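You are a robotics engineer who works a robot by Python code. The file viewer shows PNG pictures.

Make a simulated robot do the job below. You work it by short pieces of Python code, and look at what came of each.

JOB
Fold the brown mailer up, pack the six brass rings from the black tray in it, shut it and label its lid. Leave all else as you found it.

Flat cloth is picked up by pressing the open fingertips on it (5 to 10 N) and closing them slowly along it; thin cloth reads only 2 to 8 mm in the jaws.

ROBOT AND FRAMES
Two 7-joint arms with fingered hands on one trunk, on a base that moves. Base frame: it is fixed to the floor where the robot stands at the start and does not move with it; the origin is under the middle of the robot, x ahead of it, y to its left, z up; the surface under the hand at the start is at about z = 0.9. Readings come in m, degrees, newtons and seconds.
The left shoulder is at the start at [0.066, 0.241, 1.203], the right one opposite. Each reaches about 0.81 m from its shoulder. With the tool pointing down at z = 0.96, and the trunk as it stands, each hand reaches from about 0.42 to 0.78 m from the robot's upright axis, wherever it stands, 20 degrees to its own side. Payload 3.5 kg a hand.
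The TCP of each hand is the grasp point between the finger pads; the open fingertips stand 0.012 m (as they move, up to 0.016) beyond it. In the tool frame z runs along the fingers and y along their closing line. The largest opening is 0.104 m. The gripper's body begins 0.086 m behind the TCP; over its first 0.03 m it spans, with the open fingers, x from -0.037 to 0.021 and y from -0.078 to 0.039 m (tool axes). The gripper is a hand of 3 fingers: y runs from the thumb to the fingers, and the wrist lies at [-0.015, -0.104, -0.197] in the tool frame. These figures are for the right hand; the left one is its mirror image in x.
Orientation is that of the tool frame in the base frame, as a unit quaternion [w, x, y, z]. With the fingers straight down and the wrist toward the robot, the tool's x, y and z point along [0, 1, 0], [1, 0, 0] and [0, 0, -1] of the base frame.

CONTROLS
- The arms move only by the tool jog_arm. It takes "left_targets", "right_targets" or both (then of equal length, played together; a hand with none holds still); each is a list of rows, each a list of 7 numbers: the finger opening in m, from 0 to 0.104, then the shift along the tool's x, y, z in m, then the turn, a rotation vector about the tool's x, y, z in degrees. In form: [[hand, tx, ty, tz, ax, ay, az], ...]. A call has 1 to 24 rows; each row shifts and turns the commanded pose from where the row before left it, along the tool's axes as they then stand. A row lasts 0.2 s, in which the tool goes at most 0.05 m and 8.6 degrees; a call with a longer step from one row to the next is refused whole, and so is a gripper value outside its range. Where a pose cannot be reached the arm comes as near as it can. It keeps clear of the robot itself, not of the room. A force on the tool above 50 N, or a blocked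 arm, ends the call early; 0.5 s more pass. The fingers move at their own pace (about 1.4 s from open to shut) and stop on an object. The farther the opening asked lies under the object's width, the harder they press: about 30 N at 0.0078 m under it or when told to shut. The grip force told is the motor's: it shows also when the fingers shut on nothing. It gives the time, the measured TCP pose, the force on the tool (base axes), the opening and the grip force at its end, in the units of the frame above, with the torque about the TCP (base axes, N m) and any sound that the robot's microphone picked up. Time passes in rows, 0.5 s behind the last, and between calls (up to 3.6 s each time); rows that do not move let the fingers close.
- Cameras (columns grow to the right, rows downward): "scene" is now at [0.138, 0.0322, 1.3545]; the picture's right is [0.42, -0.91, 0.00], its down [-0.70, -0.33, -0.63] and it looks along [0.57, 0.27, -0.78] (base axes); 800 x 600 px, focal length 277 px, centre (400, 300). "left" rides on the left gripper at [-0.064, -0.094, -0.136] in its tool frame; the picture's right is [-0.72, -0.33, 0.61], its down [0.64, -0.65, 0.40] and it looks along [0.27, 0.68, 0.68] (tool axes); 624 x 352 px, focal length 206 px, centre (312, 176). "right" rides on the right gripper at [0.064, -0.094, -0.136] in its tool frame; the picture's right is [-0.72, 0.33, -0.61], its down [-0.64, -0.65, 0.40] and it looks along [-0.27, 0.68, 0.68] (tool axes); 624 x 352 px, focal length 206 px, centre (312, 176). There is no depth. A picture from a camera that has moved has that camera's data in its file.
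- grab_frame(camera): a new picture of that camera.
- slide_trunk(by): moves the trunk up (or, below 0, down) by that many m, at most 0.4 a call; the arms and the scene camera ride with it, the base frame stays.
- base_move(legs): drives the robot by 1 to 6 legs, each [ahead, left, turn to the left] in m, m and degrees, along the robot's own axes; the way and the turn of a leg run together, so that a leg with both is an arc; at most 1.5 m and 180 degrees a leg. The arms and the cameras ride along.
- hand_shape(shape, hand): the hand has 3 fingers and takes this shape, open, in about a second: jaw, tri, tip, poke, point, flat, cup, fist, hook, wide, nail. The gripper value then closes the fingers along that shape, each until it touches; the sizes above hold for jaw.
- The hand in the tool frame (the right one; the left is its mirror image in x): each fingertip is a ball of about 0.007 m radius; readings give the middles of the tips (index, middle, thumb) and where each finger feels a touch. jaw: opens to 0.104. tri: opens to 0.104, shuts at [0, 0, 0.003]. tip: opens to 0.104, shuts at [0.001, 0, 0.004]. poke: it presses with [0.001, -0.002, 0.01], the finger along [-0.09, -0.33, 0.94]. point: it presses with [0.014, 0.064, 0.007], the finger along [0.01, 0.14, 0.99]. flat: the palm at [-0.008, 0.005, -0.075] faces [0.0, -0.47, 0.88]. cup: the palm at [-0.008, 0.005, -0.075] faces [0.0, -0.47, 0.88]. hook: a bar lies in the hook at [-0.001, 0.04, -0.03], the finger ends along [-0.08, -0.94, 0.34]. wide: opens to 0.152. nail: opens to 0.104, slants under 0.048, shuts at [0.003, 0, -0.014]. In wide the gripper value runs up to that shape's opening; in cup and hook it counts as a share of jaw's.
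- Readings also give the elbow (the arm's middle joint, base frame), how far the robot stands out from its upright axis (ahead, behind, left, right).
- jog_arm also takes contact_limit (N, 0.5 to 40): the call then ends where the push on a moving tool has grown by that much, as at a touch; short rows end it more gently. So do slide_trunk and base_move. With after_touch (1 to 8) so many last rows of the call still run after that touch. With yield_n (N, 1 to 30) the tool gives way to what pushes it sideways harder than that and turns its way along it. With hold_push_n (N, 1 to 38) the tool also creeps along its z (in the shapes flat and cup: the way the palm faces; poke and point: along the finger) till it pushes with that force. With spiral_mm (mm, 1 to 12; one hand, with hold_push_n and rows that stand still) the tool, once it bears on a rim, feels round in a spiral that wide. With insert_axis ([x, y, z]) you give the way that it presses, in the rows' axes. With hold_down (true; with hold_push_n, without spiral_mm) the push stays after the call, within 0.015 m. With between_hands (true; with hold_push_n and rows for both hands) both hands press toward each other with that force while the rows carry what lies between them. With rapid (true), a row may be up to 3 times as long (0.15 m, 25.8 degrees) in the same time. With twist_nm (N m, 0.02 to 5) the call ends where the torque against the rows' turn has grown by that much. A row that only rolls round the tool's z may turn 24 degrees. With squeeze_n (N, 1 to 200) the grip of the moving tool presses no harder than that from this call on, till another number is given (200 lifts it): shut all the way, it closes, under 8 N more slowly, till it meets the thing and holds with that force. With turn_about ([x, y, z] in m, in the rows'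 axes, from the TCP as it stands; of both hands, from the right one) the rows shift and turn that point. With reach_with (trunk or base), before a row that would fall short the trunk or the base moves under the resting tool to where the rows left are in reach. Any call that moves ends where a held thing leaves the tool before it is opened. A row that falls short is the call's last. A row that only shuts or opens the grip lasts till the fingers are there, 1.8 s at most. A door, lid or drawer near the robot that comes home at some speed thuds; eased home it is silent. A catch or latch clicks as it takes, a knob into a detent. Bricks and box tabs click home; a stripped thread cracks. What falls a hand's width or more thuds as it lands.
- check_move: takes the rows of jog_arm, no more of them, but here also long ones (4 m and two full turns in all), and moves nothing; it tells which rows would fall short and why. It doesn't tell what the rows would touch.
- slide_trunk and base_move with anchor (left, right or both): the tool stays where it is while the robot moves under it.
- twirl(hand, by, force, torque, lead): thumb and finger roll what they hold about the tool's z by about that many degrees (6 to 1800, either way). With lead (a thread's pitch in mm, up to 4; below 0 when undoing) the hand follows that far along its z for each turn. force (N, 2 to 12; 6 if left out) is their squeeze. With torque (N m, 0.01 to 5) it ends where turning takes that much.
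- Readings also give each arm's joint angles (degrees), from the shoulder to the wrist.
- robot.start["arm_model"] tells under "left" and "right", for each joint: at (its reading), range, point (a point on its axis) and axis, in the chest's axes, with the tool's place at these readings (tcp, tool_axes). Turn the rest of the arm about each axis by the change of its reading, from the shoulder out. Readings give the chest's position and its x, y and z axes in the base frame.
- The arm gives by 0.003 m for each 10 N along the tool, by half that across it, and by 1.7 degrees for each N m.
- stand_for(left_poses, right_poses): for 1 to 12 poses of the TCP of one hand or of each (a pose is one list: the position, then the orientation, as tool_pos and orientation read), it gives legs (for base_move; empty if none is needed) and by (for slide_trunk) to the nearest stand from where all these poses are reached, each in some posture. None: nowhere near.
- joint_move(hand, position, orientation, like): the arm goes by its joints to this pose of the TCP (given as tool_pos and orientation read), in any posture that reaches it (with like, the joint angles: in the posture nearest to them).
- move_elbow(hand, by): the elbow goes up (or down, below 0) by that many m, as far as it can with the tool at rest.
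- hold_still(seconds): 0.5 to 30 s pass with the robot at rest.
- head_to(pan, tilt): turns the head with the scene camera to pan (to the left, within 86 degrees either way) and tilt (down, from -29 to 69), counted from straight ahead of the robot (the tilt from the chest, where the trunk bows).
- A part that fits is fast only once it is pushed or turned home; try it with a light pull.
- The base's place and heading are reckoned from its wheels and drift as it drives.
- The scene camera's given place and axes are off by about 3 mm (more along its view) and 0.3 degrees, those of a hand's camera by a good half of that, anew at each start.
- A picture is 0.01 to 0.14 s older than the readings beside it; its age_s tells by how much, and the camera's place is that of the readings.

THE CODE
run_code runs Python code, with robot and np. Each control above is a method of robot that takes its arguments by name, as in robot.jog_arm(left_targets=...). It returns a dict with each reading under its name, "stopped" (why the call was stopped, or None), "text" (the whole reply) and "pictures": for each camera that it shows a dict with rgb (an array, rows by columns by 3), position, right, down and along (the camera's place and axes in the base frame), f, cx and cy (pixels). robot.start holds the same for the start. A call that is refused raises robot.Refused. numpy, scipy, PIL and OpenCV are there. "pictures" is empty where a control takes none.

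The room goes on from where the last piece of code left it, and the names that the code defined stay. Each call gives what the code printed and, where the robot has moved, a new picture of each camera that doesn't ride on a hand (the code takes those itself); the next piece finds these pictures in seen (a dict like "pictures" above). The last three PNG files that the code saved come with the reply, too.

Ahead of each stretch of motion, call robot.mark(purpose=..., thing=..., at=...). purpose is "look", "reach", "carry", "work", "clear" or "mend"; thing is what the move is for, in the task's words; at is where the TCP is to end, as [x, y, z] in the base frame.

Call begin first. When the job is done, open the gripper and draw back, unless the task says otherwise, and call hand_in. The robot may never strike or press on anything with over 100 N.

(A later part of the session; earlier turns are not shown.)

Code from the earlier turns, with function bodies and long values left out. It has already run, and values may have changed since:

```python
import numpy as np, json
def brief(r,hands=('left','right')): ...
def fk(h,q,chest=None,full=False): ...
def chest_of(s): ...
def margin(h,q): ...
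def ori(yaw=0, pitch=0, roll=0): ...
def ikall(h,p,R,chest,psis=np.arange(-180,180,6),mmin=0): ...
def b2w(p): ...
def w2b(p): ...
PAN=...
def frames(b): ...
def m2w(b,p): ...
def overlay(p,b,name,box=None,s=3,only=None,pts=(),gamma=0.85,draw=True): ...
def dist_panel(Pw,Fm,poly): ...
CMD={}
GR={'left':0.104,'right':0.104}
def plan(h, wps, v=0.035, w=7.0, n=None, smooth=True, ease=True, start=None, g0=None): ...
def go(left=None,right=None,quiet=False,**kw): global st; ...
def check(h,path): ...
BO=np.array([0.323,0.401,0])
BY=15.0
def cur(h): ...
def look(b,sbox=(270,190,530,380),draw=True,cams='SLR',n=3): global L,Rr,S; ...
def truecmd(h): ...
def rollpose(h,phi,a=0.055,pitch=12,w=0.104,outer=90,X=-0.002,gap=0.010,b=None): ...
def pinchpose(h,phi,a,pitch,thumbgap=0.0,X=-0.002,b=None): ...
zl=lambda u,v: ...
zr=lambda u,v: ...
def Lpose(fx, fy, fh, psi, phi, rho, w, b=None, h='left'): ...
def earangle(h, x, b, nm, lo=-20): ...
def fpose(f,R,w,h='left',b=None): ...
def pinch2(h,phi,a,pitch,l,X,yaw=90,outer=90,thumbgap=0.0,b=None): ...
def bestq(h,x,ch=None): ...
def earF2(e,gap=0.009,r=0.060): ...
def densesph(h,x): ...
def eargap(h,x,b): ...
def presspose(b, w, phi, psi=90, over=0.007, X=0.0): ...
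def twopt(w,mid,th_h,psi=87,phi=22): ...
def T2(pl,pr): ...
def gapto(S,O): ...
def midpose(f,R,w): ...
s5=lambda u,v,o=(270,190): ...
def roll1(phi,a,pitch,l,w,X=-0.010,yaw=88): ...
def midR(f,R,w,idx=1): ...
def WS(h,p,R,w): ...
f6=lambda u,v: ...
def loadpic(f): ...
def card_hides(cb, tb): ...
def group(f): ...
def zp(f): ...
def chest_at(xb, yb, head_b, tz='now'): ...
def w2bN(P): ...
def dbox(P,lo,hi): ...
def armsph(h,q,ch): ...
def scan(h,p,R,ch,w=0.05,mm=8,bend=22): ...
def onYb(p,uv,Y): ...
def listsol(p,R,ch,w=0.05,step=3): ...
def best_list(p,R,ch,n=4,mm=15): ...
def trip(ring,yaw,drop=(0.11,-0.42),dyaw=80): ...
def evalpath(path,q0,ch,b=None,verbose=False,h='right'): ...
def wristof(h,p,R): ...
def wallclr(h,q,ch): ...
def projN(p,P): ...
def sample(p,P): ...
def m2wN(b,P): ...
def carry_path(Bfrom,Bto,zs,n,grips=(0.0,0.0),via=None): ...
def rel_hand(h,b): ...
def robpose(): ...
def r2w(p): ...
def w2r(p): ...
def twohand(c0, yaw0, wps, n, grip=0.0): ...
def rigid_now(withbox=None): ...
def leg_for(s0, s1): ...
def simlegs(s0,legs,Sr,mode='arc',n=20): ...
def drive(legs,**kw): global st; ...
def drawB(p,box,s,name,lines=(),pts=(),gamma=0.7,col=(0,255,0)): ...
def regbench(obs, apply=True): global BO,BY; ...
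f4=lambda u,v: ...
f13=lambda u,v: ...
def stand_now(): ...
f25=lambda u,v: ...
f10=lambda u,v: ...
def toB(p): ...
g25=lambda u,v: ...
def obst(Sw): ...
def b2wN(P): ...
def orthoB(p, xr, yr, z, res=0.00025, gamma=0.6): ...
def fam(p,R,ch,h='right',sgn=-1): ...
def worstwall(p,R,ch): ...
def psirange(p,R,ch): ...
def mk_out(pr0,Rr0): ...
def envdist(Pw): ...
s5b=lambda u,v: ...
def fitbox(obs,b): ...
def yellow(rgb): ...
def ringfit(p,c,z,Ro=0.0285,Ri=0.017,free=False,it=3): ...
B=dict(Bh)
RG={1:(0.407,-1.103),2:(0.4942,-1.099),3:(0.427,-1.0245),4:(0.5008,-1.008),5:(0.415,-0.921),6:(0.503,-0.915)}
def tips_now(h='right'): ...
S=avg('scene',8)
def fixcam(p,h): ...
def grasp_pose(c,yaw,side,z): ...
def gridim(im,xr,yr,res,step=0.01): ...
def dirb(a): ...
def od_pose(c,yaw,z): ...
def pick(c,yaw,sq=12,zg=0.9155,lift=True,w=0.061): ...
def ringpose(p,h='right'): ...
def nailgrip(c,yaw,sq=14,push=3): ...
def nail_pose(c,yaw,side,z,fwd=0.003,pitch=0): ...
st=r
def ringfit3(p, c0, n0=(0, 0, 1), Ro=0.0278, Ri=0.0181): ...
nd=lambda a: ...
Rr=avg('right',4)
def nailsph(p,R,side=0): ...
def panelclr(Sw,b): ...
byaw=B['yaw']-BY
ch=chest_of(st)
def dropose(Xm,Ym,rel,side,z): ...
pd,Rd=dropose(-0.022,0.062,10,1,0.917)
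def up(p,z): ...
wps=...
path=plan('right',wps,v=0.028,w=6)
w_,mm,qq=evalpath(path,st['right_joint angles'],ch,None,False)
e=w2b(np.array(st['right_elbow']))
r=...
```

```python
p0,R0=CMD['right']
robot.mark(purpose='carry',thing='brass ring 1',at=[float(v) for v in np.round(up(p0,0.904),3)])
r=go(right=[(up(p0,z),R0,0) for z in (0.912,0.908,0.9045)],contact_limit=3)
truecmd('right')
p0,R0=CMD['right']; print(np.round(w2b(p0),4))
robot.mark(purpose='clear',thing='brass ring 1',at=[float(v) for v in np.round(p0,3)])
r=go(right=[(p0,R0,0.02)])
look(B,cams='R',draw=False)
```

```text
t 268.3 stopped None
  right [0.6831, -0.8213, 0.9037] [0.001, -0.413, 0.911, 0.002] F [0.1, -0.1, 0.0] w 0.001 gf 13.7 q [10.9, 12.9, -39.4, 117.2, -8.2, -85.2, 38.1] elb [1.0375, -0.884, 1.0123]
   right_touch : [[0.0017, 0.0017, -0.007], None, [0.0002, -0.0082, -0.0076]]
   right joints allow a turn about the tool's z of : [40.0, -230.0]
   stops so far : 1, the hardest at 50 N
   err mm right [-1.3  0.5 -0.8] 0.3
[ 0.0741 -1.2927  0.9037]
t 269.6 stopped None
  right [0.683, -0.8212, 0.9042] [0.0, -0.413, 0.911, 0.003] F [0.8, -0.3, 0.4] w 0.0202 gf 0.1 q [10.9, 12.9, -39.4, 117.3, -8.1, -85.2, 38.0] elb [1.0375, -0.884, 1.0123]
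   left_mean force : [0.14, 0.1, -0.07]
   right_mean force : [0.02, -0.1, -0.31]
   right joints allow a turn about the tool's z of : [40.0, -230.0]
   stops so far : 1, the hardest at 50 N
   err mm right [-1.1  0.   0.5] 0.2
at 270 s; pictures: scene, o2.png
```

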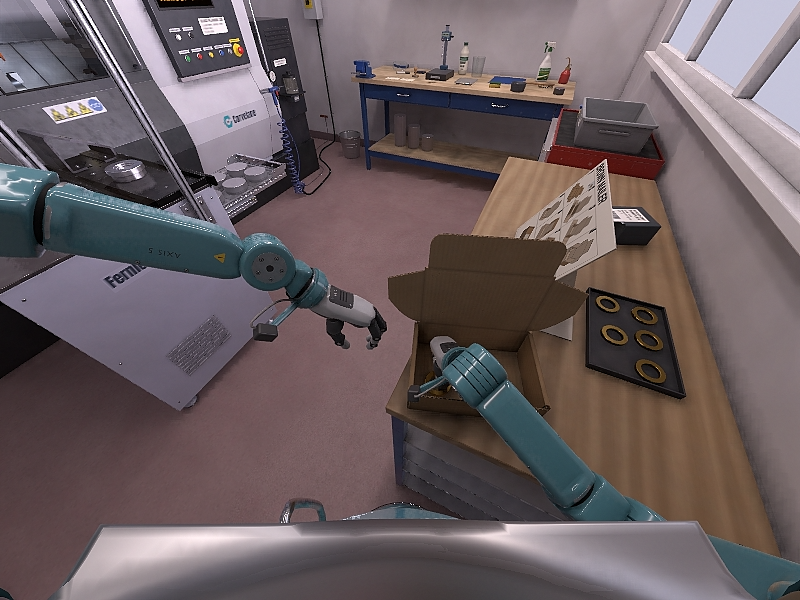

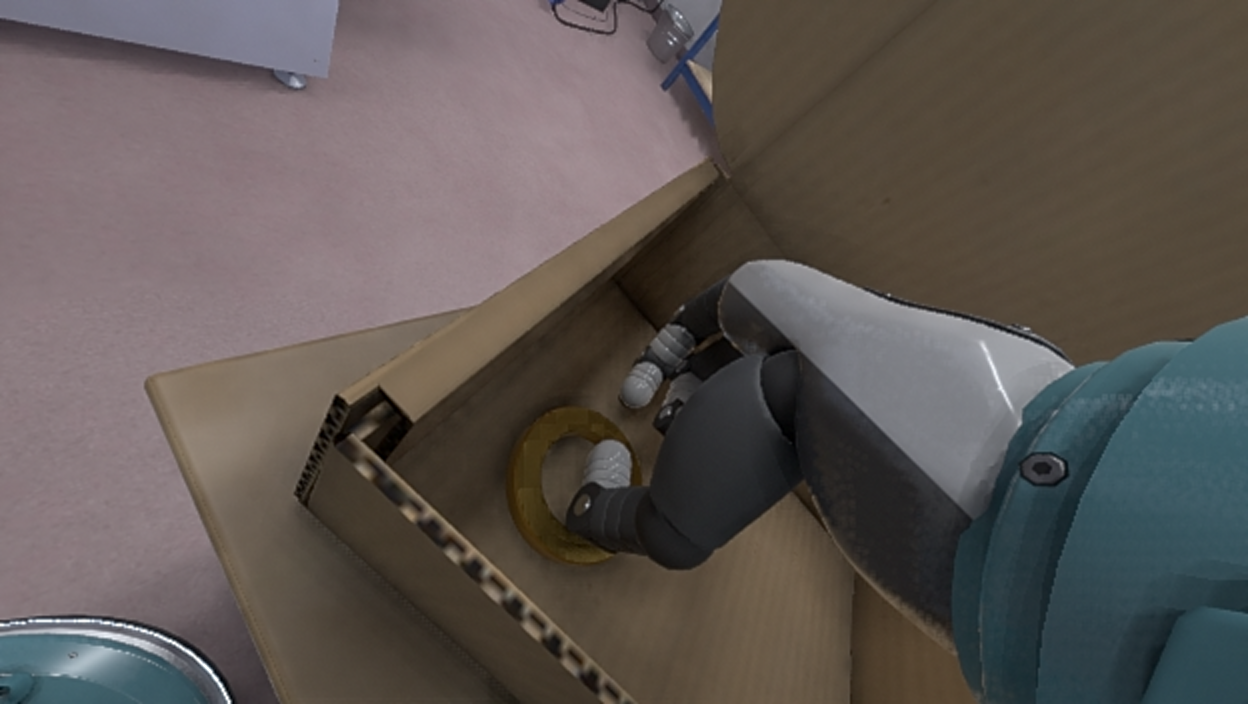

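```python
print(RG)
print(ringfit(fixcam(Rr,'right'),w2b(m2w(B,[-0.022,0.062,0])),0.909,free=True), np.round(w2b(m2w(B,[-0.022,0.062,0])),4))
def rep(path,side=0,q0=None,every=1):
    w_,mm,qq=evalpath(path,st['right_joint angles'] if q0 is None else q0,ch,None,False)
    for i,(x,q) in enumerate(zip(path,qq)):
        if i%every and i!=len(path)-1: continue
        Sw=np.vstack([nailsph(x[0],x[1],side),armsph('right',q,ch)])
        o=obst(Sw); k=min(o,key=o.get)
        print(np.round(w2b(x[0]),3),np.round(q).astype(int).tolist(),int(margin('right',q)),k,round(o[k],3),'elb',np.round(w2b(fk('right',q,ch,True)[2][3]),2),panelclr(Sw,B)[:2])
    return qq
def outpath(c,yaw,side,zh=0.914):
    p0,R0=CMD['right']; ph,Rh=nail_pose(c,yaw,side,zh)
    return plan('right',[(up(p0,0.95),R0,0.02),(up(p0,0.988)+b2w([0.03,0.003,0])-b2w([0,0,0]),ori(BY+byaw+14),0.02),(b2w([0.25,-1.235,0.998]),ori(BY+132),0.02),(b2w([0.345,-1.195,0.99]),ori(BY+126),0.02),(up(ph,0.95)+(b2w([0.345,-1.195,0])-up(ph,0))*0.2,ori(BY+yaw+0.2*(126-yaw)),0.02),(ph,Rh,0.02)],v=0.04,w=7)
for yaw in (118,105,95):
    print(yaw); path=outpath((0.492,-1.101),yaw,1); rep(path,every=1 if yaw==105 else 30)
```

```text
{1: (0.4182, -1.1086), 2: (0.4942, -1.099), 3: (0.427, -1.0245), 4: (0.5008, -1.008), 5: (0.415, -0.921), 6: (0.503, -0.915)}
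(array([ 0.0846, -1.3177,  0.0301,  0.0185]), 48, 1.39) [ 0.086  -1.3154  0.9   ]
118
[ 0.074 -1.293  0.927] [13, 13, -40, 121, -7, -90, 38] 23 card 0.194 elb [ 0.38 -1.46  1.01] [('iL', 0.0222, 23), ('lL', 0.0223, 23)]
[ 0.482 -1.076  0.914] [1, 45, 20, 84, 57, -63, -24] 51 sill 0.054 elb [ 0.56 -1.44  1.1 ] [('wR', 0.1737, 19), ('oR', 0.2091, 19)]
105
[ 0.074 -1.293  0.926] [13, 13, -40, 121, -7, -90, 38] 23 card 0.194 elb [ 0.38 -1.46  1.01] [('iL', 0.0222, 23), ('front', 0.0224, 31)]
[ 0.077 -1.293  0.961] [16, 12, -38, 125, -5, -97, 35] 18 card 0.202 elb [ 0.37 -1.45  1.02] [('lid', 0.0257, 22), ('lL', 0.0279, 22)]
[ 0.104 -1.29   0.988] [16, 16, -34, 132, 3, -101, 32] 11 card 0.194 elb [ 0.39 -1.44  1.02] [('lid', 0.033, 22), ('front', 0.0352, 29)]
[ 0.135 -1.282  0.993] [14, 21, -28, 136, 9, -99, 29] 8 card 0.176 elb [ 0.42 -1.44  1.03] [('lid', 0.0356, 22), ('front', 0.0373, 29)]
[ 0.17  -1.268  0.996] [10, 26, -20, 138, 17, -96, 24] 6 card 0.153 elb [ 0.45 -1.44  1.03] [('lid', 0.0344, 25), ('front', 0.0409, 29)]
[ 0.208 -1.253  0.997] [6, 33, -11, 138, 27, -91, 20] 5 wall 0.129 elb [ 0.49 -1.45  1.05] [('lid', 0.0313, 25), ('lR', 0.0348, 29)]
[ 0.244 -1.237  0.998] [1, 39, -2, 136, 36, -86, 15] 7 wall 0.093 elb [ 0.53 -1.45  1.07] [('lR', 0.0233, 27), ('iR', 0.0234, 27)]
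[ 0.28  -1.224  0.997] [-4, 41, 6, 135, 41, -82, 11] 9 wall 0.072 elb [ 0.55 -1.46  1.08] [('wR', 0.0266, 25), ('oR', 0.0283, 21)]
[ 0.315 -1.21   0.994] [-9, 43, 13, 132, 46, -78, 8] 12 wall 0.054 elb [ 0.57 -1.48  1.09] [('wR', 0.0256, 22), ('oR', 0.0524, 21)]
[ 0.347 -1.194  0.99 ] [-12, 43, 19, 128, 48, -77, 4] 16 wall 0.049 elb [ 0.57 -1.49  1.09] [('wR', 0.0308, 23), ('oR', 0.0826, 22)]
[ 0.377 -1.172  0.984] [-12, 43, 22, 122, 49, -75, 2] 21 wall 0.047 elb [ 0.57 -1.49  1.09] [('wR', 0.0563, 23), ('oR', 0.1159, 22)]
[ 0.406 -1.147  0.976] [-11, 44, 23, 116, 50, -73, 0] 28 wall 0.046 elb [ 0.57 -1.48  1.1 ] [('wR', 0.0912, 24), ('oR', 0.1511, 22)]
[ 0.433 -1.122  0.965] [-9, 45, 23, 108, 49, -70, -1] 35 wall 0.047 elb [ 0.57 -1.47  1.1 ] [('wR', 0.1249, 6), ('oR', 0.1744, 19)]
[ 0.458 -1.1    0.951] [-6, 46, 22, 101, 49, -67, -2] 42 wall 0.049 elb [ 0.57 -1.46  1.1 ] [('wR', 0.143, 19), ('oR', 0.1842, 19)]
[ 0.479 -1.082  0.928] [-4, 46, 20, 93, 48, -63, -4] 51 wall 0.054 elb [ 0.57 -1.45  1.1 ] [('wR', 0.1483, 19), ('oR', 0.1903, 19)]
[ 0.488 -1.075  0.914] [-2, 45, 19, 89, 48, -60, -5] 54 wall 0.058 elb [ 0.56 -1.45  1.1 ] [('wR', 0.1511, 19), ('oR', 0.1924, 19)]
95
[ 0.074 -1.293  0.926] [13, 13, -40, 121, -7, -90, 38] 23 card 0.194 elb [ 0.38 -1.46  1.01] [('iL', 0.0222, 23), ('front', 0.0224, 31)]
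[ 0.492 -1.074  0.914] [-3, 45, 18, 92, 39, -61, 9] 52 wall 0.059 elb [ 0.56 -1.45  1.09] [('wR', 0.1343, 19), ('oR', 0.1818, 19)]
at 270 s; pictures: none, as the robot has not moved
```

```python
yaw=108; c=(0.492,-1.101)
path=outpath(c,yaw,1)
robot.mark(purpose='reach',thing='brass ring 2',at=[float(v) for v in np.round(path[-1][0],3)])
r=go(right=path[:8],quiet=True)
e=w2b(np.array(st['right_elbow'])); print(r['stopped'],np.round(e,3),st['right_joint angles'])
qq=rep(path[8:])
emax=max(w2b(fk('right',q,ch,True)[2][3])[0] for q in qq); print(emax)
if not r['stopped'] and emax<0.585:
    r=go(right=path[8:])
    print(np.round(w2b(np.array(st['right_elbow'])),3))
    look(B,cams='R',draw=False,n=4)
    print(ringfit(fixcam(Rr,'right'),c,0.912,free=True),ringfit(Rr,c,0.912,free=True))
```

```text
None [ 0.556 -1.472  1.084] [-7.1, 43.1, 9.7, 133.0, 44.2, -79.4, 9.8]
[ 0.335 -1.201  0.991] [-11, 43, 17, 130, 47, -77, 5] 14 wall 0.051 elb [ 0.57 -1.48  1.09] [('wR', 0.0266, 23), ('oR', 0.0705, 22)]
[ 0.367 -1.18   0.986] [-12, 43, 21, 124, 49, -76, 2] 19 wall 0.048 elb [ 0.57 -1.49  1.09] [('wR', 0.0457, 23), ('oR', 0.104, 22)]
[ 0.398 -1.154  0.978] [-11, 44, 23, 117, 50, -73, -1] 26 wall 0.046 elb [ 0.57 -1.48  1.1 ] [('wR', 0.0811, 23), ('oR', 0.1408, 22)]
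[ 0.428 -1.127  0.967] [-9, 45, 24, 109, 51, -71, -3] 34 wall 0.047 elb [ 0.57 -1.47  1.1 ] [('wR', 0.1174, 6), ('oR', 0.1742, 19)]
[ 0.454 -1.102  0.953] [-6, 46, 23, 101, 51, -67, -5] 42 wall 0.049 elb [ 0.57 -1.46  1.1 ] [('wR', 0.1466, 19), ('oR', 0.1859, 19)]
[ 0.477 -1.083  0.929] [-3, 46, 20, 92, 51, -63, -7] 51 wall 0.054 elb [ 0.57 -1.45  1.1 ] [('wR', 0.1529, 19), ('oR', 0.1935, 19)]
[ 0.486 -1.075  0.914] [-2, 46, 19, 88, 50, -60, -9] 54 wall 0.057 elb [ 0.56 -1.45  1.1 ] [('wR', 0.1563, 19), ('oR', 0.1959, 19)]
0.5735709743329797
t 273.6 stopped None
  right [0.9934, -0.4729, 0.913] [0.0, -0.329, 0.944, 0.001] F [0.8, 0.3, -0.2] w 0.0202 gf 0.1 q [-1.6, 45.5, 18.7, 87.6, 50.5, -59.8, -9.0] elb [1.1959, -0.7954, 1.0981]
   right joints allow a turn about the tool's z of : [160.0, -70.0]
   stops so far : 1, the hardest at 50 N
   err mm right [-0.5 -0.1 -1. ] 0.2
[ 0.562 -1.448  1.098]
(array([ 0.4939, -1.0986,  0.0279,  0.0181]), 52, 0.24) (array([ 0.493 , -1.0992,  0.0277,  0.0179]), 52, 0.24)
at 274 s; pictures: scene, o2.png
```

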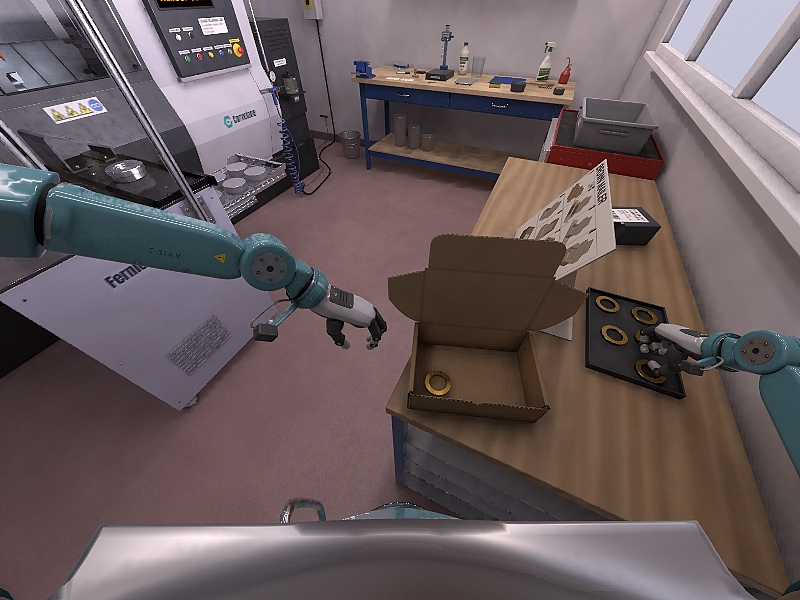

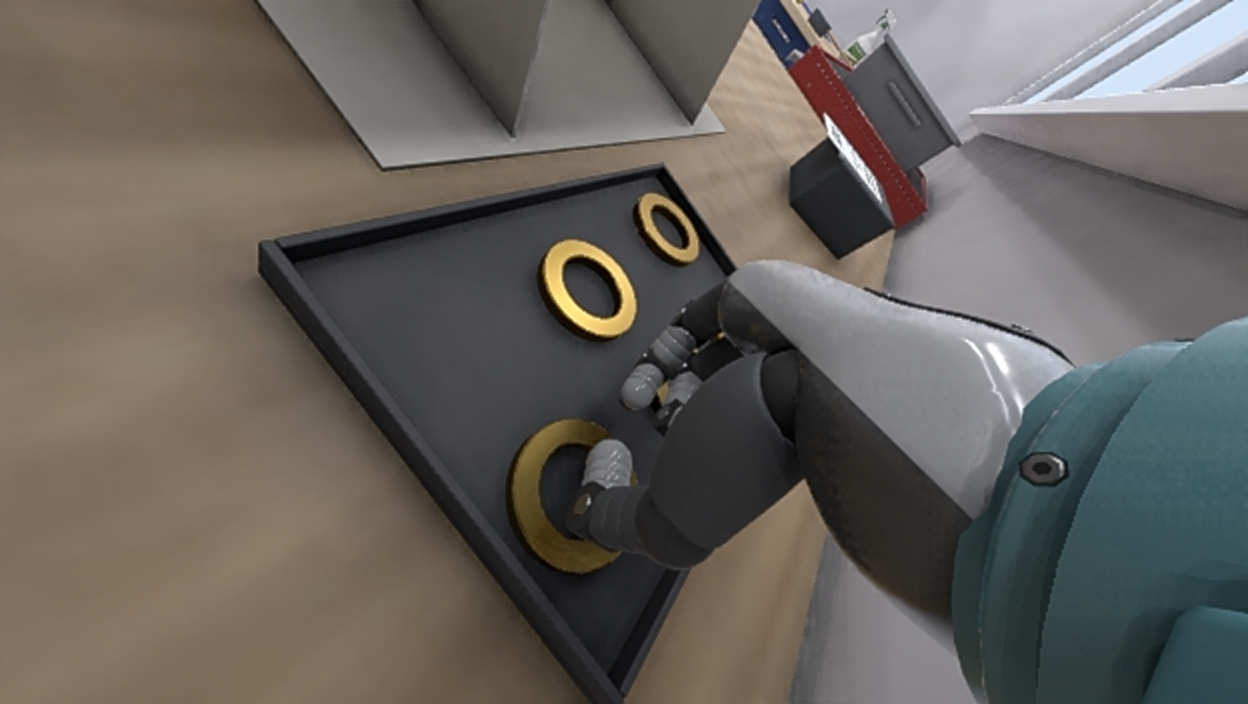

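```python
def grab(c,yaw,side,name):
    pg,Rg=nail_pose(c,yaw,side,0.898)
    robot.mark(purpose='reach',thing=name,at=[float(v) for v in np.round(up(pg,0.8995),3)])
    r=go(right=[(up(pg,z),Rg,0.02) for z in (0.909,0.904,0.901,0.8995,0.898,0.8965)],contact_limit=2.5,quiet=True)
    print('down',r['stopped'],np.round(w2b(cur('right')[0]),4),r['right_wrist_force'],r.get('right_touch'))
    truecmd('right')
    return r
def shut(name):
    p0,R0=CMD['right']
    r=go(right=[(p0,R0,0.0)]*2,hold_push_n=3,squeeze_n=6,quiet=True)
    print('shut',r['stopped'],np.round(w2b(cur('right')[0]),4),r['right_wrist_force'],r['right_gripper_width'],r['right_finger_force'],r.get('right_touch'))
    truecmd('right')
    return r
c2=(0.4939,-1.0986)
r=grab(c2,108,1,'brass ring 2')
if cur('right')[0][2]<0.902:
    r=shut('brass ring 2')
look(B,cams='R',draw=False,n=4)
print(ringfit(fixcam(Rr,'right'),c2,0.912,free=True))
```

```text
down stopped in row 6 (right hand): the force on the tool changed by as much as was asked; the commanded pose now lies on the row's line, as far along as the tool got [ 0.4888 -1.0719  0.9005] [-0.1, 0.2, 0.8] None
shut None [ 0.489  -1.0722  0.9007] [-0.3, -0.4, 1.6] 0.0042 6.4 [[0.0029, 0.001, -0.0098], None, [0.0001, -0.0087, -0.0088]]
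(array([ 0.493 , -1.0986,  0.0277,  0.0181]), 52, 0.2)
at 278 s; pictures: scene, o2.png
```

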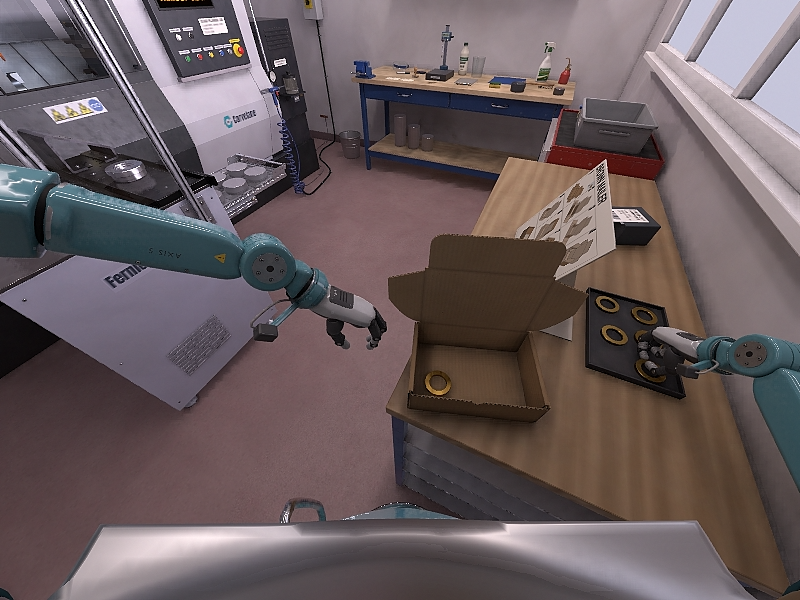

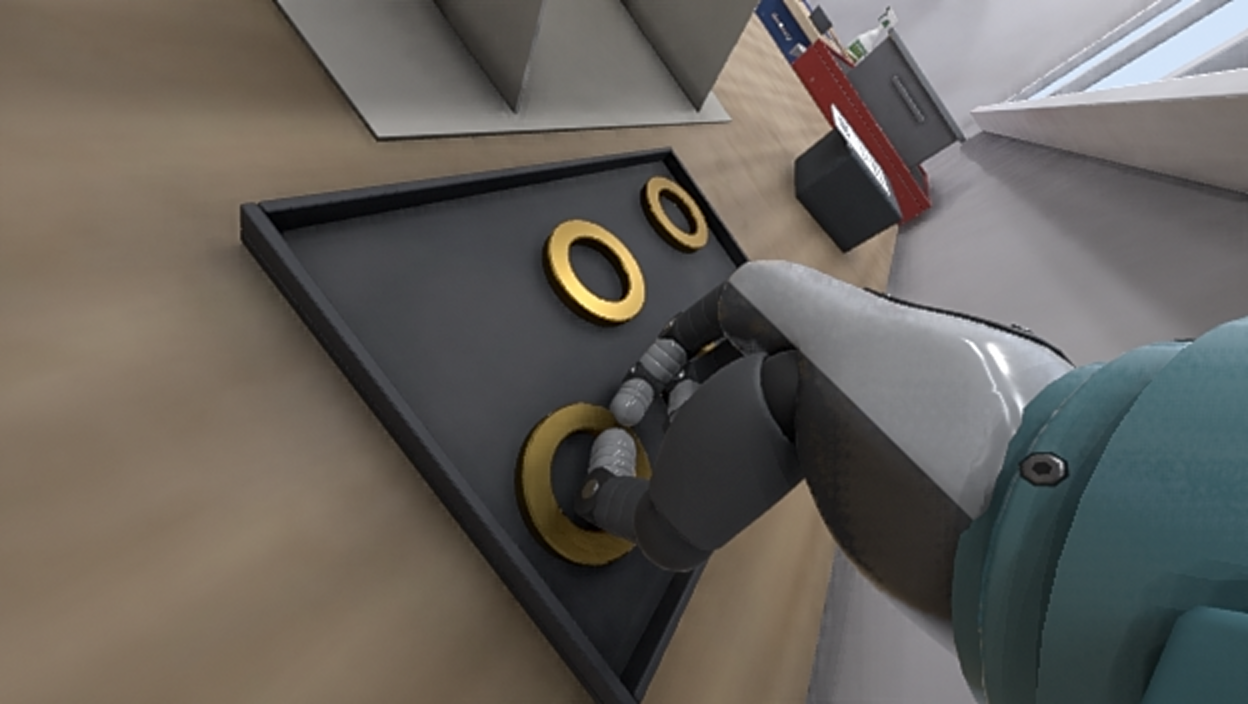

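```python
def lift(name,at):
    p0,R0=CMD['right']
    robot.mark(purpose='carry',thing=name,at=[float(v) for v in np.round(at,3)])
    r=go(right=[(p0,R0,0.0)]*3+[(p0+[0,0,d],R0,0.0) for d in (0.002,0.006,0.012,0.020,0.028)],squeeze_n=14,quiet=True)
    print('lift',r['stopped'],np.round(w2b(cur('right')[0]),4),r['right_wrist_force'],r['right_gripper_width'],r['right_finger_force'],r.get('right_touch'))
    return r
pd,Rd=dropose(-0.022,0.0,15,1,0.917)
r=lift('brass ring 2',pd)
look(B,cams='R',draw=False,n=4)
print(ringfit3(Rr,[0.002,-0.0255,-0.006],[0,np.sin(0.26),np.cos(0.26)]))
```

```text
lift None [ 0.4883 -1.0734  0.9285] [0.7, -0.2, -1.2] 0.0026 13.7 [[0.0008, 0.0011, -0.0078], None, [0.002, -0.0076, -0.0079]]
{'c': array([ 0.004 , -0.0253, -0.0053]), 'droop': np.float64(9.0), 'roll': np.float64(-4.3), 'n': 114, 'rms': 0.31}
at 280 s; pictures: scene, o2.png
```

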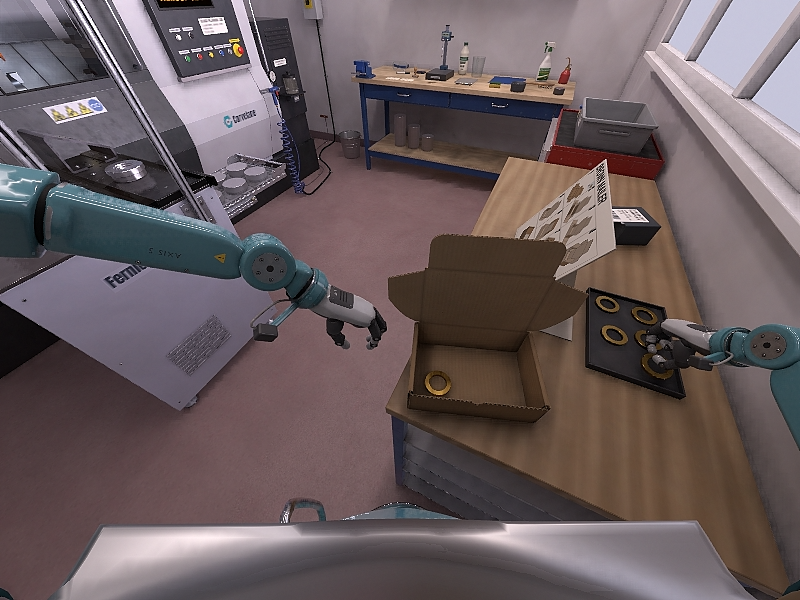

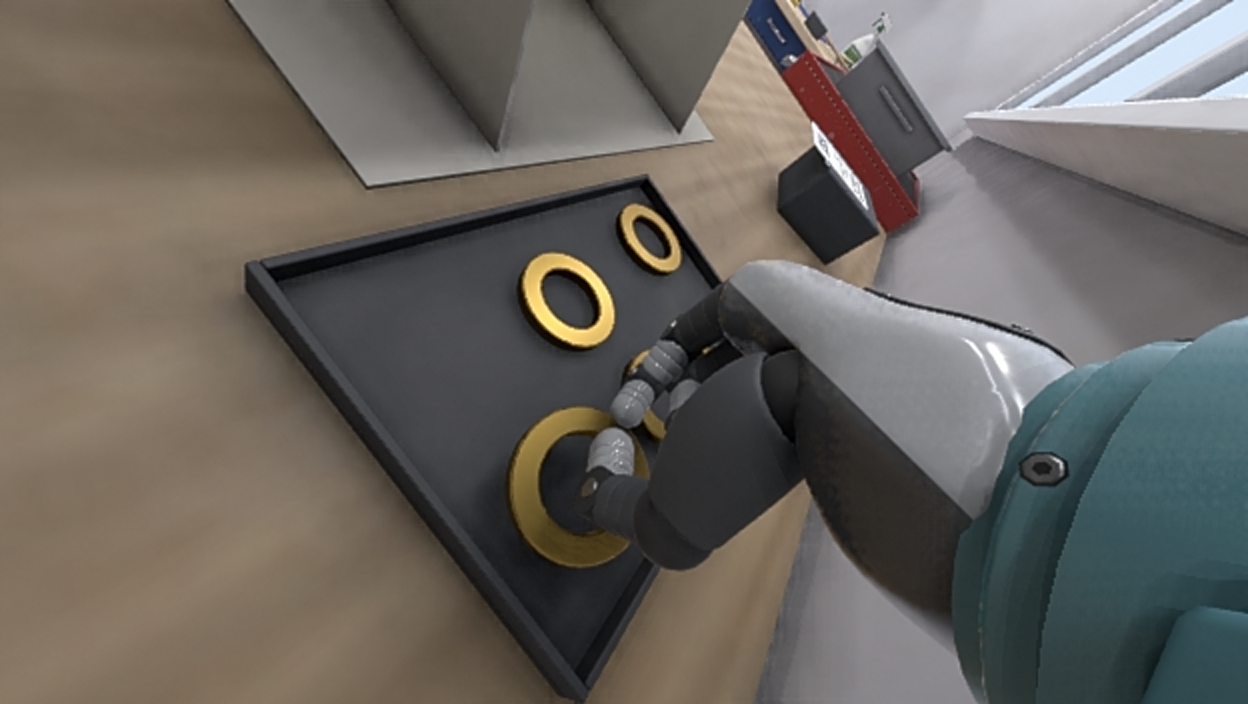

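```python
for k in (3,5): print(k,ringfit(fixcam(Rr,'right'),RG[k],0.912,free=True))
def inpath(pd,Rd,first):
    return plan('right',first+[(b2w([0.34,-1.192,1.003]),ori(BY+131),0),(b2w([0.255,-1.232,1.007]),ori(BY+134),0),(up(pd,0.995)+b2w([0.022,0.0,0])-b2w([0,0,0]),Rd,0),(up(pd,0.955),Rd,0),(pd,Rd,0)],v=0.03,w=6)
pd,Rd=dropose(-0.022,-0.004,15,1,0.915)
path=inpath(pd,Rd,[(b2w([0.44,-1.115,0.972]),ori(BY+116),0)])
qq=rep(path,1)
```

```text
3 (array([ 0.4274, -1.025 ,  0.0275,  0.0177]), 90, 0.28)
5 (array([ 0.4159, -0.9238,  0.0279,  0.0171]), 79, 0.56)
[ 0.48  -1.081  0.939] [-3, 47, 21, 93, 52, -64, -8] 51 wall 0.051 elb [ 0.57 -1.45  1.1 ] [('wR', 0.1554, 19), ('oR', 0.2014, 19)]
[ 0.462 -1.096  0.957] [-5, 47, 23, 99, 52, -67, -7] 44 wall 0.047 elb [ 0.57 -1.46  1.1 ] [('wR', 0.1516, 19), ('oR', 0.1963, 19)]
[ 0.443 -1.113  0.971] [-7, 46, 24, 105, 53, -70, -5] 38 wall 0.045 elb [ 0.57 -1.46  1.1 ] [('wR', 0.1362, 6), ('oR', 0.1904, 36)]
[ 0.422 -1.13   0.98 ] [-9, 46, 24, 111, 53, -72, -5] 33 wall 0.044 elb [ 0.58 -1.47  1.1 ] [('wR', 0.1105, 6), ('oR', 0.1672, 36)]
[ 0.401 -1.148  0.989] [-10, 46, 24, 116, 54, -74, -4] 28 wall 0.044 elb [ 0.58 -1.47  1.1 ] [('wR', 0.082, 23), ('oR', 0.143, 36)]
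[ 0.378 -1.166  0.996] [-10, 45, 23, 121, 54, -76, -2] 23 wall 0.045 elb [ 0.58 -1.47  1.1 ] [('wR', 0.0544, 23), ('oR', 0.1185, 36)]
[ 0.354 -1.183  1.001] [-10, 45, 21, 125, 54, -78, -1] 19 wall 0.047 elb [ 0.57 -1.47  1.1 ] [('wR', 0.0316, 23), ('oR', 0.0937, 37)]
[ 0.33  -1.198  1.004] [-8, 45, 17, 129, 52, -79, 1] 15 wall 0.05 elb [ 0.57 -1.47  1.1 ] [('wR', 0.0214, 22), ('oR', 0.069, 37)]
[ 0.304 -1.211  1.006] [-6, 45, 12, 132, 49, -80, 6] 12 wall 0.056 elb [ 0.56 -1.46  1.09] [('wR', 0.0219, 25), ('oR', 0.0448, 36)]
[ 0.277 -1.222  1.007] [-2, 42, 6, 134, 45, -83, 9] 9 wall 0.072 elb [ 0.55 -1.46  1.08] [('wR', 0.0247, 25), ('oR', 0.0255, 36)]
[ 0.25  -1.234  1.007] [2, 39, 0, 136, 40, -86, 12] 7 wall 0.091 elb [ 0.53 -1.45  1.07] [('oR', 0.0174, 34), ('lR', 0.0174, 34)]
[ 0.222 -1.248  1.006] [5, 36, -8, 138, 32, -90, 19] 5 wall 0.113 elb [ 0.51 -1.44  1.06] [('lR', 0.0157, 44), ('iR', 0.0157, 44)]
[ 0.192 -1.262  1.003] [8, 30, -15, 139, 23, -95, 22] 4 card 0.142 elb [ 0.47 -1.44  1.04] [('front', 0.0302, 34), ('lR', 0.0305, 43)]
[ 0.167 -1.272  0.998] [11, 26, -22, 139, 15, -98, 27] 5 card 0.157 elb [ 0.45 -1.44  1.03] [('front', 0.0264, 33), ('lid', 0.0366, 22)]
[ 0.148 -1.274  0.987] [11, 22, -25, 136, 10, -98, 28] 8 card 0.163 elb [ 0.43 -1.45  1.03] [('front', 0.0262, 33), ('lid', 0.0321, 22)]
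[ 0.135 -1.274  0.957] [10, 22, -28, 131, 6, -91, 29] 13 card 0.161 elb [ 0.43 -1.46  1.02] [('lid', 0.0271, 22), ('front', 0.0278, 30)]
[ 0.135 -1.274  0.929] [7, 22, -29, 127, 5, -85, 29] 16 card 0.156 elb [ 0.44 -1.47  1.02] [('base', 0.0157, 33), ('front', 0.0226, 30)]
[ 0.135 -1.274  0.915] [6, 22, -29, 125, 4, -82, 29] 18 card 0.154 elb [ 0.44 -1.47  1.02] [('base', 0.0021, 33), ('front', 0.0211, 31)]
at 280 s; pictures: none, as the robot has not moved
```

```python
def setdown(path,name,zf=0.9045):
    pd,Rd,_=path[-1]
    robot.mark(purpose='carry',thing=name,at=[float(v) for v in np.round(up(pd,zf),3)])
    full=list(path)+[(up(pd,z),Rd,0) for z in (pd[2]*0.45+zf*0.55,zf)]
    r=go(right=full,quiet=True)
    print('down',r['stopped'],np.round(w2b(cur('right')[0]),4),r['right_wrist_force'],r['right_gripper_width'],r['right_finger_force'],r.get('right_touch'),r.get('heard'),'elb',np.round(w2b(np.array(st['right_elbow'])),3))
    if not r['stopped']:
        robot.mark(purpose='clear',thing=name,at=[float(v) for v in np.round(up(pd,zf),3)])
        r=go(right=[(up(pd,zf),Rd,0.02)],quiet=True); print('open',r['right_gripper_width'],r.get('right_touch'),r.get('heard'))
    return r
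r=setdown(path,'brass ring 2')
look(B,cams='R',draw=False,n=4)
```

```text
down stopped in row 16 (right hand): the held thing left the tool; the commanded pose is now the measured one [ 0.1605 -1.2724  0.993 ] [0.5, 0.2, -0.4] 0.0 13.9 None None elb [ 0.453 -1.434  1.036]
at 283 s; pictures: scene, o2.png
```

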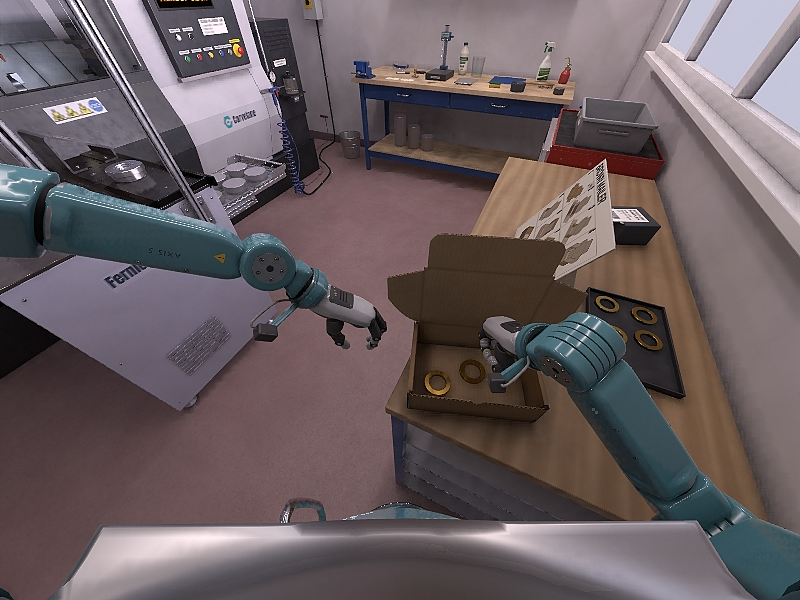

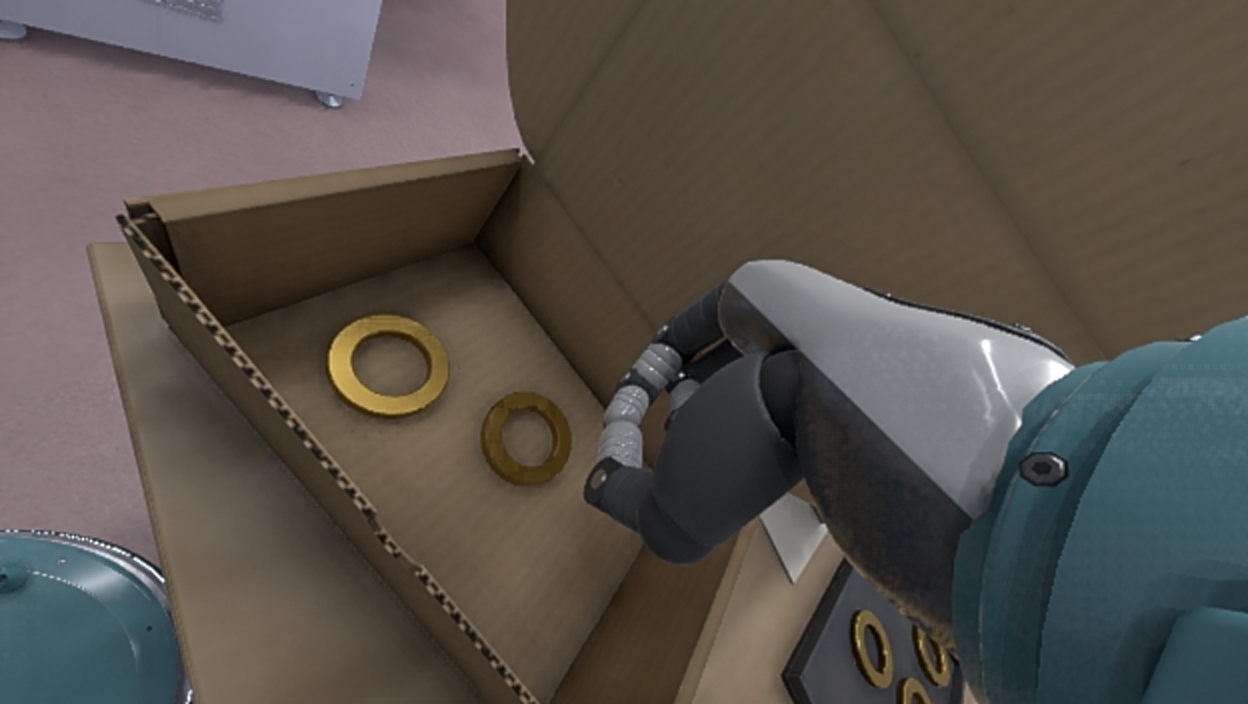

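```python
import linecache
ks=[k for k in linecache.cache if 'site-packages' not in k and '/lib/python' not in k]
print(len(ks),ks[-3:])
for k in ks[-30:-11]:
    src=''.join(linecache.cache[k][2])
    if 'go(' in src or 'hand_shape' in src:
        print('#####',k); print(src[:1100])
print(st['right_fingertips'])
overlay(Rr,B,'o2.png',s=2)
```

```text
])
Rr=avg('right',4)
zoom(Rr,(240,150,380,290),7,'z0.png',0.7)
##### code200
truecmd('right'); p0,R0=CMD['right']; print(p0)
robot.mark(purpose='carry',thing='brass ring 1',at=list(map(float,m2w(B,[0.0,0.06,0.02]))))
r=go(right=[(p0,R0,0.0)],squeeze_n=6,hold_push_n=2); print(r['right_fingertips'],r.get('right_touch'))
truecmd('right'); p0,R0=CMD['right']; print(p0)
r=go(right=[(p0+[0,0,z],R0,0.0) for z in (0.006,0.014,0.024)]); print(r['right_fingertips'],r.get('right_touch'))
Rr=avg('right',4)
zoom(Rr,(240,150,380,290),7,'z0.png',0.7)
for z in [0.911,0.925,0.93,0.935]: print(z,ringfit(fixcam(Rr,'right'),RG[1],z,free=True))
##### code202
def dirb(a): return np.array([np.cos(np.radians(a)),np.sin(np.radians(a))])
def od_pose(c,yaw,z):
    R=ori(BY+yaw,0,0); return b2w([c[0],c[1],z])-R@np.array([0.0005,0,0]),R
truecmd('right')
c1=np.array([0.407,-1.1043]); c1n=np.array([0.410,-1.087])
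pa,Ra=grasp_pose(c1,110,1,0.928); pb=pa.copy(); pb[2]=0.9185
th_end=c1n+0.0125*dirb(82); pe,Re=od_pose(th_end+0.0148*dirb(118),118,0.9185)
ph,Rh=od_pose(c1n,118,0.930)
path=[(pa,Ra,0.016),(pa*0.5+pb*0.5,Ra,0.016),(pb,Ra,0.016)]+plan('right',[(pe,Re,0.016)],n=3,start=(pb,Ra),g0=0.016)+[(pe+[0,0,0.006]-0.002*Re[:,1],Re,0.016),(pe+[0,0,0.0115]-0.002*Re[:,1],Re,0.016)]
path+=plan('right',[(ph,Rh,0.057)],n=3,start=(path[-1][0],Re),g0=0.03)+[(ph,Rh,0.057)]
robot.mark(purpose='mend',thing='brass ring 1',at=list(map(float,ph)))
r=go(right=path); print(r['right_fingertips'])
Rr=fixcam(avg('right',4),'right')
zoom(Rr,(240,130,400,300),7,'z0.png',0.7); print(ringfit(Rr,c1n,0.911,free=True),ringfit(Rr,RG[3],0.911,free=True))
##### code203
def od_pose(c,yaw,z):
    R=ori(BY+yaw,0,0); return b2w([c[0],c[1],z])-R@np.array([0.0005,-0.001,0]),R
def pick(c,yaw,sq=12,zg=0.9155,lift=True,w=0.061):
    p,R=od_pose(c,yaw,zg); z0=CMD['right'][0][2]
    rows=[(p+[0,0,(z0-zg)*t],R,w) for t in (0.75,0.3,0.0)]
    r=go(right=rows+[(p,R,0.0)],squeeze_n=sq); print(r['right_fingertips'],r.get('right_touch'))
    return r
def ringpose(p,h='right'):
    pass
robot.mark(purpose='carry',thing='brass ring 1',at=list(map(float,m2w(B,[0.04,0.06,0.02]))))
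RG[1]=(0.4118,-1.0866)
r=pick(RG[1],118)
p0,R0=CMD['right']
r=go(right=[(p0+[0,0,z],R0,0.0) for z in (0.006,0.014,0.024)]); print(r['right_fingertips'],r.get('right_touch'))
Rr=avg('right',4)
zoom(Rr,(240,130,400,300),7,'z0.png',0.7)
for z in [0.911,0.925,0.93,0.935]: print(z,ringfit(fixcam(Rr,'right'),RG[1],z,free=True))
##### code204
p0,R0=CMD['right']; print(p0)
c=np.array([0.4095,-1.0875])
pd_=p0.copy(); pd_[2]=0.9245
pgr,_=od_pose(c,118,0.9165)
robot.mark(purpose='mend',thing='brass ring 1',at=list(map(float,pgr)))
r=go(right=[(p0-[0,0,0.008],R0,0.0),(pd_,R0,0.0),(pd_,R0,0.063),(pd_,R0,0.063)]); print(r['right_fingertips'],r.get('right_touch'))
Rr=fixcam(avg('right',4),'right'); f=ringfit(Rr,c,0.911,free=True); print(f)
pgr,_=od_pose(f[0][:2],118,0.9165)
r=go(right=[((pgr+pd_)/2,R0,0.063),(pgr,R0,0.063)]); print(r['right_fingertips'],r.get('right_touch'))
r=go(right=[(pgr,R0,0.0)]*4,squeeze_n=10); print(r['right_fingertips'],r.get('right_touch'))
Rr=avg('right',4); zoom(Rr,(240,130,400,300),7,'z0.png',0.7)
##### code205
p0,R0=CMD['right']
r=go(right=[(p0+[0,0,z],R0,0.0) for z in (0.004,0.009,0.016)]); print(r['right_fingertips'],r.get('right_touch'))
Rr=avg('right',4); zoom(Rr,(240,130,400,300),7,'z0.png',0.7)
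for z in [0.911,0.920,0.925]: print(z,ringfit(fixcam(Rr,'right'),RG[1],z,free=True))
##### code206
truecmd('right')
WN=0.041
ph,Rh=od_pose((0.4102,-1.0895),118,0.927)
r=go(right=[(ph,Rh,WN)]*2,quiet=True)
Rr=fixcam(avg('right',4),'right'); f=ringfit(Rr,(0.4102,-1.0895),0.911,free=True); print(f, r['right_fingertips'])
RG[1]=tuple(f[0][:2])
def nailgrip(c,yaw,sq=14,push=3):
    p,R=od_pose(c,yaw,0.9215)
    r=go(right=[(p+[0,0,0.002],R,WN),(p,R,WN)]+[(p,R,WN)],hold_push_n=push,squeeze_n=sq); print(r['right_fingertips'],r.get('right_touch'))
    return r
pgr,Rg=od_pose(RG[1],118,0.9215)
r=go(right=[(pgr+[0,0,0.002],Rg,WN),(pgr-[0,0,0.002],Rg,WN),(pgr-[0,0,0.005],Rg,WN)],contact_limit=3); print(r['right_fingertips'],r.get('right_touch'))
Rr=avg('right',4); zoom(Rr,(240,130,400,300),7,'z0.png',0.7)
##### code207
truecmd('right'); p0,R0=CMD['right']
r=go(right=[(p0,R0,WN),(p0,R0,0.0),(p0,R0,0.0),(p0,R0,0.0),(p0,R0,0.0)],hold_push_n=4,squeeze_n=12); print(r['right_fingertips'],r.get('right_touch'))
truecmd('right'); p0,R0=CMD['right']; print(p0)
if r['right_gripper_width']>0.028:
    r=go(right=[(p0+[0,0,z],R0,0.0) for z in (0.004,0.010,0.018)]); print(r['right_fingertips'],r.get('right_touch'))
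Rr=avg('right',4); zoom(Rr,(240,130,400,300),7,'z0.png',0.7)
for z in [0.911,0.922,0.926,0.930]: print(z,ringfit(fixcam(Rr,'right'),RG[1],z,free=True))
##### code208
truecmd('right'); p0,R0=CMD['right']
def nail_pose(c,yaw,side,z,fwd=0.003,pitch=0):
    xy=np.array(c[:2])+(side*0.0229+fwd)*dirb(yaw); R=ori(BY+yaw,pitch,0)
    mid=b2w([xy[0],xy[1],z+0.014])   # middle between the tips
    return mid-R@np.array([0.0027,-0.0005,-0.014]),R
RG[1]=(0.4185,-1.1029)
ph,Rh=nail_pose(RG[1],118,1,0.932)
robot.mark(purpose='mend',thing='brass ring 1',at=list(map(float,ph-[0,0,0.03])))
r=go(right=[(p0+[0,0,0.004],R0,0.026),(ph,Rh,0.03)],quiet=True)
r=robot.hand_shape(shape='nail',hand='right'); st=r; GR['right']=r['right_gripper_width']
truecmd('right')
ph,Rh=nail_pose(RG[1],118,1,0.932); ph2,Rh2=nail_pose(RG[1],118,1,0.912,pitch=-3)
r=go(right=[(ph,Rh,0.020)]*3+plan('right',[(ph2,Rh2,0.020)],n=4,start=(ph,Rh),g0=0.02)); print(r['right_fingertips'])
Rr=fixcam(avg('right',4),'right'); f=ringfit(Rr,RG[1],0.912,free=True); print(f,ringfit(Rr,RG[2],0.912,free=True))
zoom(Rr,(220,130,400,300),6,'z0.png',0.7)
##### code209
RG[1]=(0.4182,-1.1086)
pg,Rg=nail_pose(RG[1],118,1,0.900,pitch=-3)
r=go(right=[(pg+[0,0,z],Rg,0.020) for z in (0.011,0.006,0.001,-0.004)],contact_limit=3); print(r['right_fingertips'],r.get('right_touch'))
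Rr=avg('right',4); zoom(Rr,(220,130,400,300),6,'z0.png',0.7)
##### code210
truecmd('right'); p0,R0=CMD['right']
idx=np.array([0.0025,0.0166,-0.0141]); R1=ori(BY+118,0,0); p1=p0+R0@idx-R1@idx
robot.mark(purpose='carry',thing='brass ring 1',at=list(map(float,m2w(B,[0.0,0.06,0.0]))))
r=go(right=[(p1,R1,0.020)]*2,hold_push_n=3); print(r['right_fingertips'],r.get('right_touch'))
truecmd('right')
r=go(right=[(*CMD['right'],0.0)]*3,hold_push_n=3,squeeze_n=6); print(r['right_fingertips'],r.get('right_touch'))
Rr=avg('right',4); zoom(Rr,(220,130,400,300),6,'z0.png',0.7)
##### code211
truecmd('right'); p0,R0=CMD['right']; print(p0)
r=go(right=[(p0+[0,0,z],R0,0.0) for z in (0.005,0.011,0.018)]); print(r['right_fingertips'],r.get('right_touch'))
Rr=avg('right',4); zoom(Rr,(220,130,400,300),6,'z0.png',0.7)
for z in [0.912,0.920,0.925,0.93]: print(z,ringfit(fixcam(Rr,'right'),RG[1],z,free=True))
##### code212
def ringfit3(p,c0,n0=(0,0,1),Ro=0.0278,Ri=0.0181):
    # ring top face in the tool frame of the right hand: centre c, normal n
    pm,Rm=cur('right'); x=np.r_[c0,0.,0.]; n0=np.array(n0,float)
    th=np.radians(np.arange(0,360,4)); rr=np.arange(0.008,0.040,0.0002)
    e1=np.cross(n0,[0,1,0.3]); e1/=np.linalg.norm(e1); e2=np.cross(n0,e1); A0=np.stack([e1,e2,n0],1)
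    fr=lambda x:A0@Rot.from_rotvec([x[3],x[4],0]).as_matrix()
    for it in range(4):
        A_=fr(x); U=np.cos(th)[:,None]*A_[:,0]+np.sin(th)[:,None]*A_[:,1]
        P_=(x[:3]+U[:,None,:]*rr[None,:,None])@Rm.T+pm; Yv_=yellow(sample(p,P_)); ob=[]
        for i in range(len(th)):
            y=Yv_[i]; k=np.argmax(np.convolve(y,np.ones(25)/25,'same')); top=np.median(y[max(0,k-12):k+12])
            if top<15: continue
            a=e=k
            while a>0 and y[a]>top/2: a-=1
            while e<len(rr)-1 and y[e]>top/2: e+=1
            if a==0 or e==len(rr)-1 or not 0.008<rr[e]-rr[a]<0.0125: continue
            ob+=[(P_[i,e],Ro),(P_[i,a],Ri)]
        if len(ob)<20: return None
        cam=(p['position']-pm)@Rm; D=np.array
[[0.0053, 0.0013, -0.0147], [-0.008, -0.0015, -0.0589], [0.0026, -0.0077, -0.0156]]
at 283 s; pictures: o2.png
```

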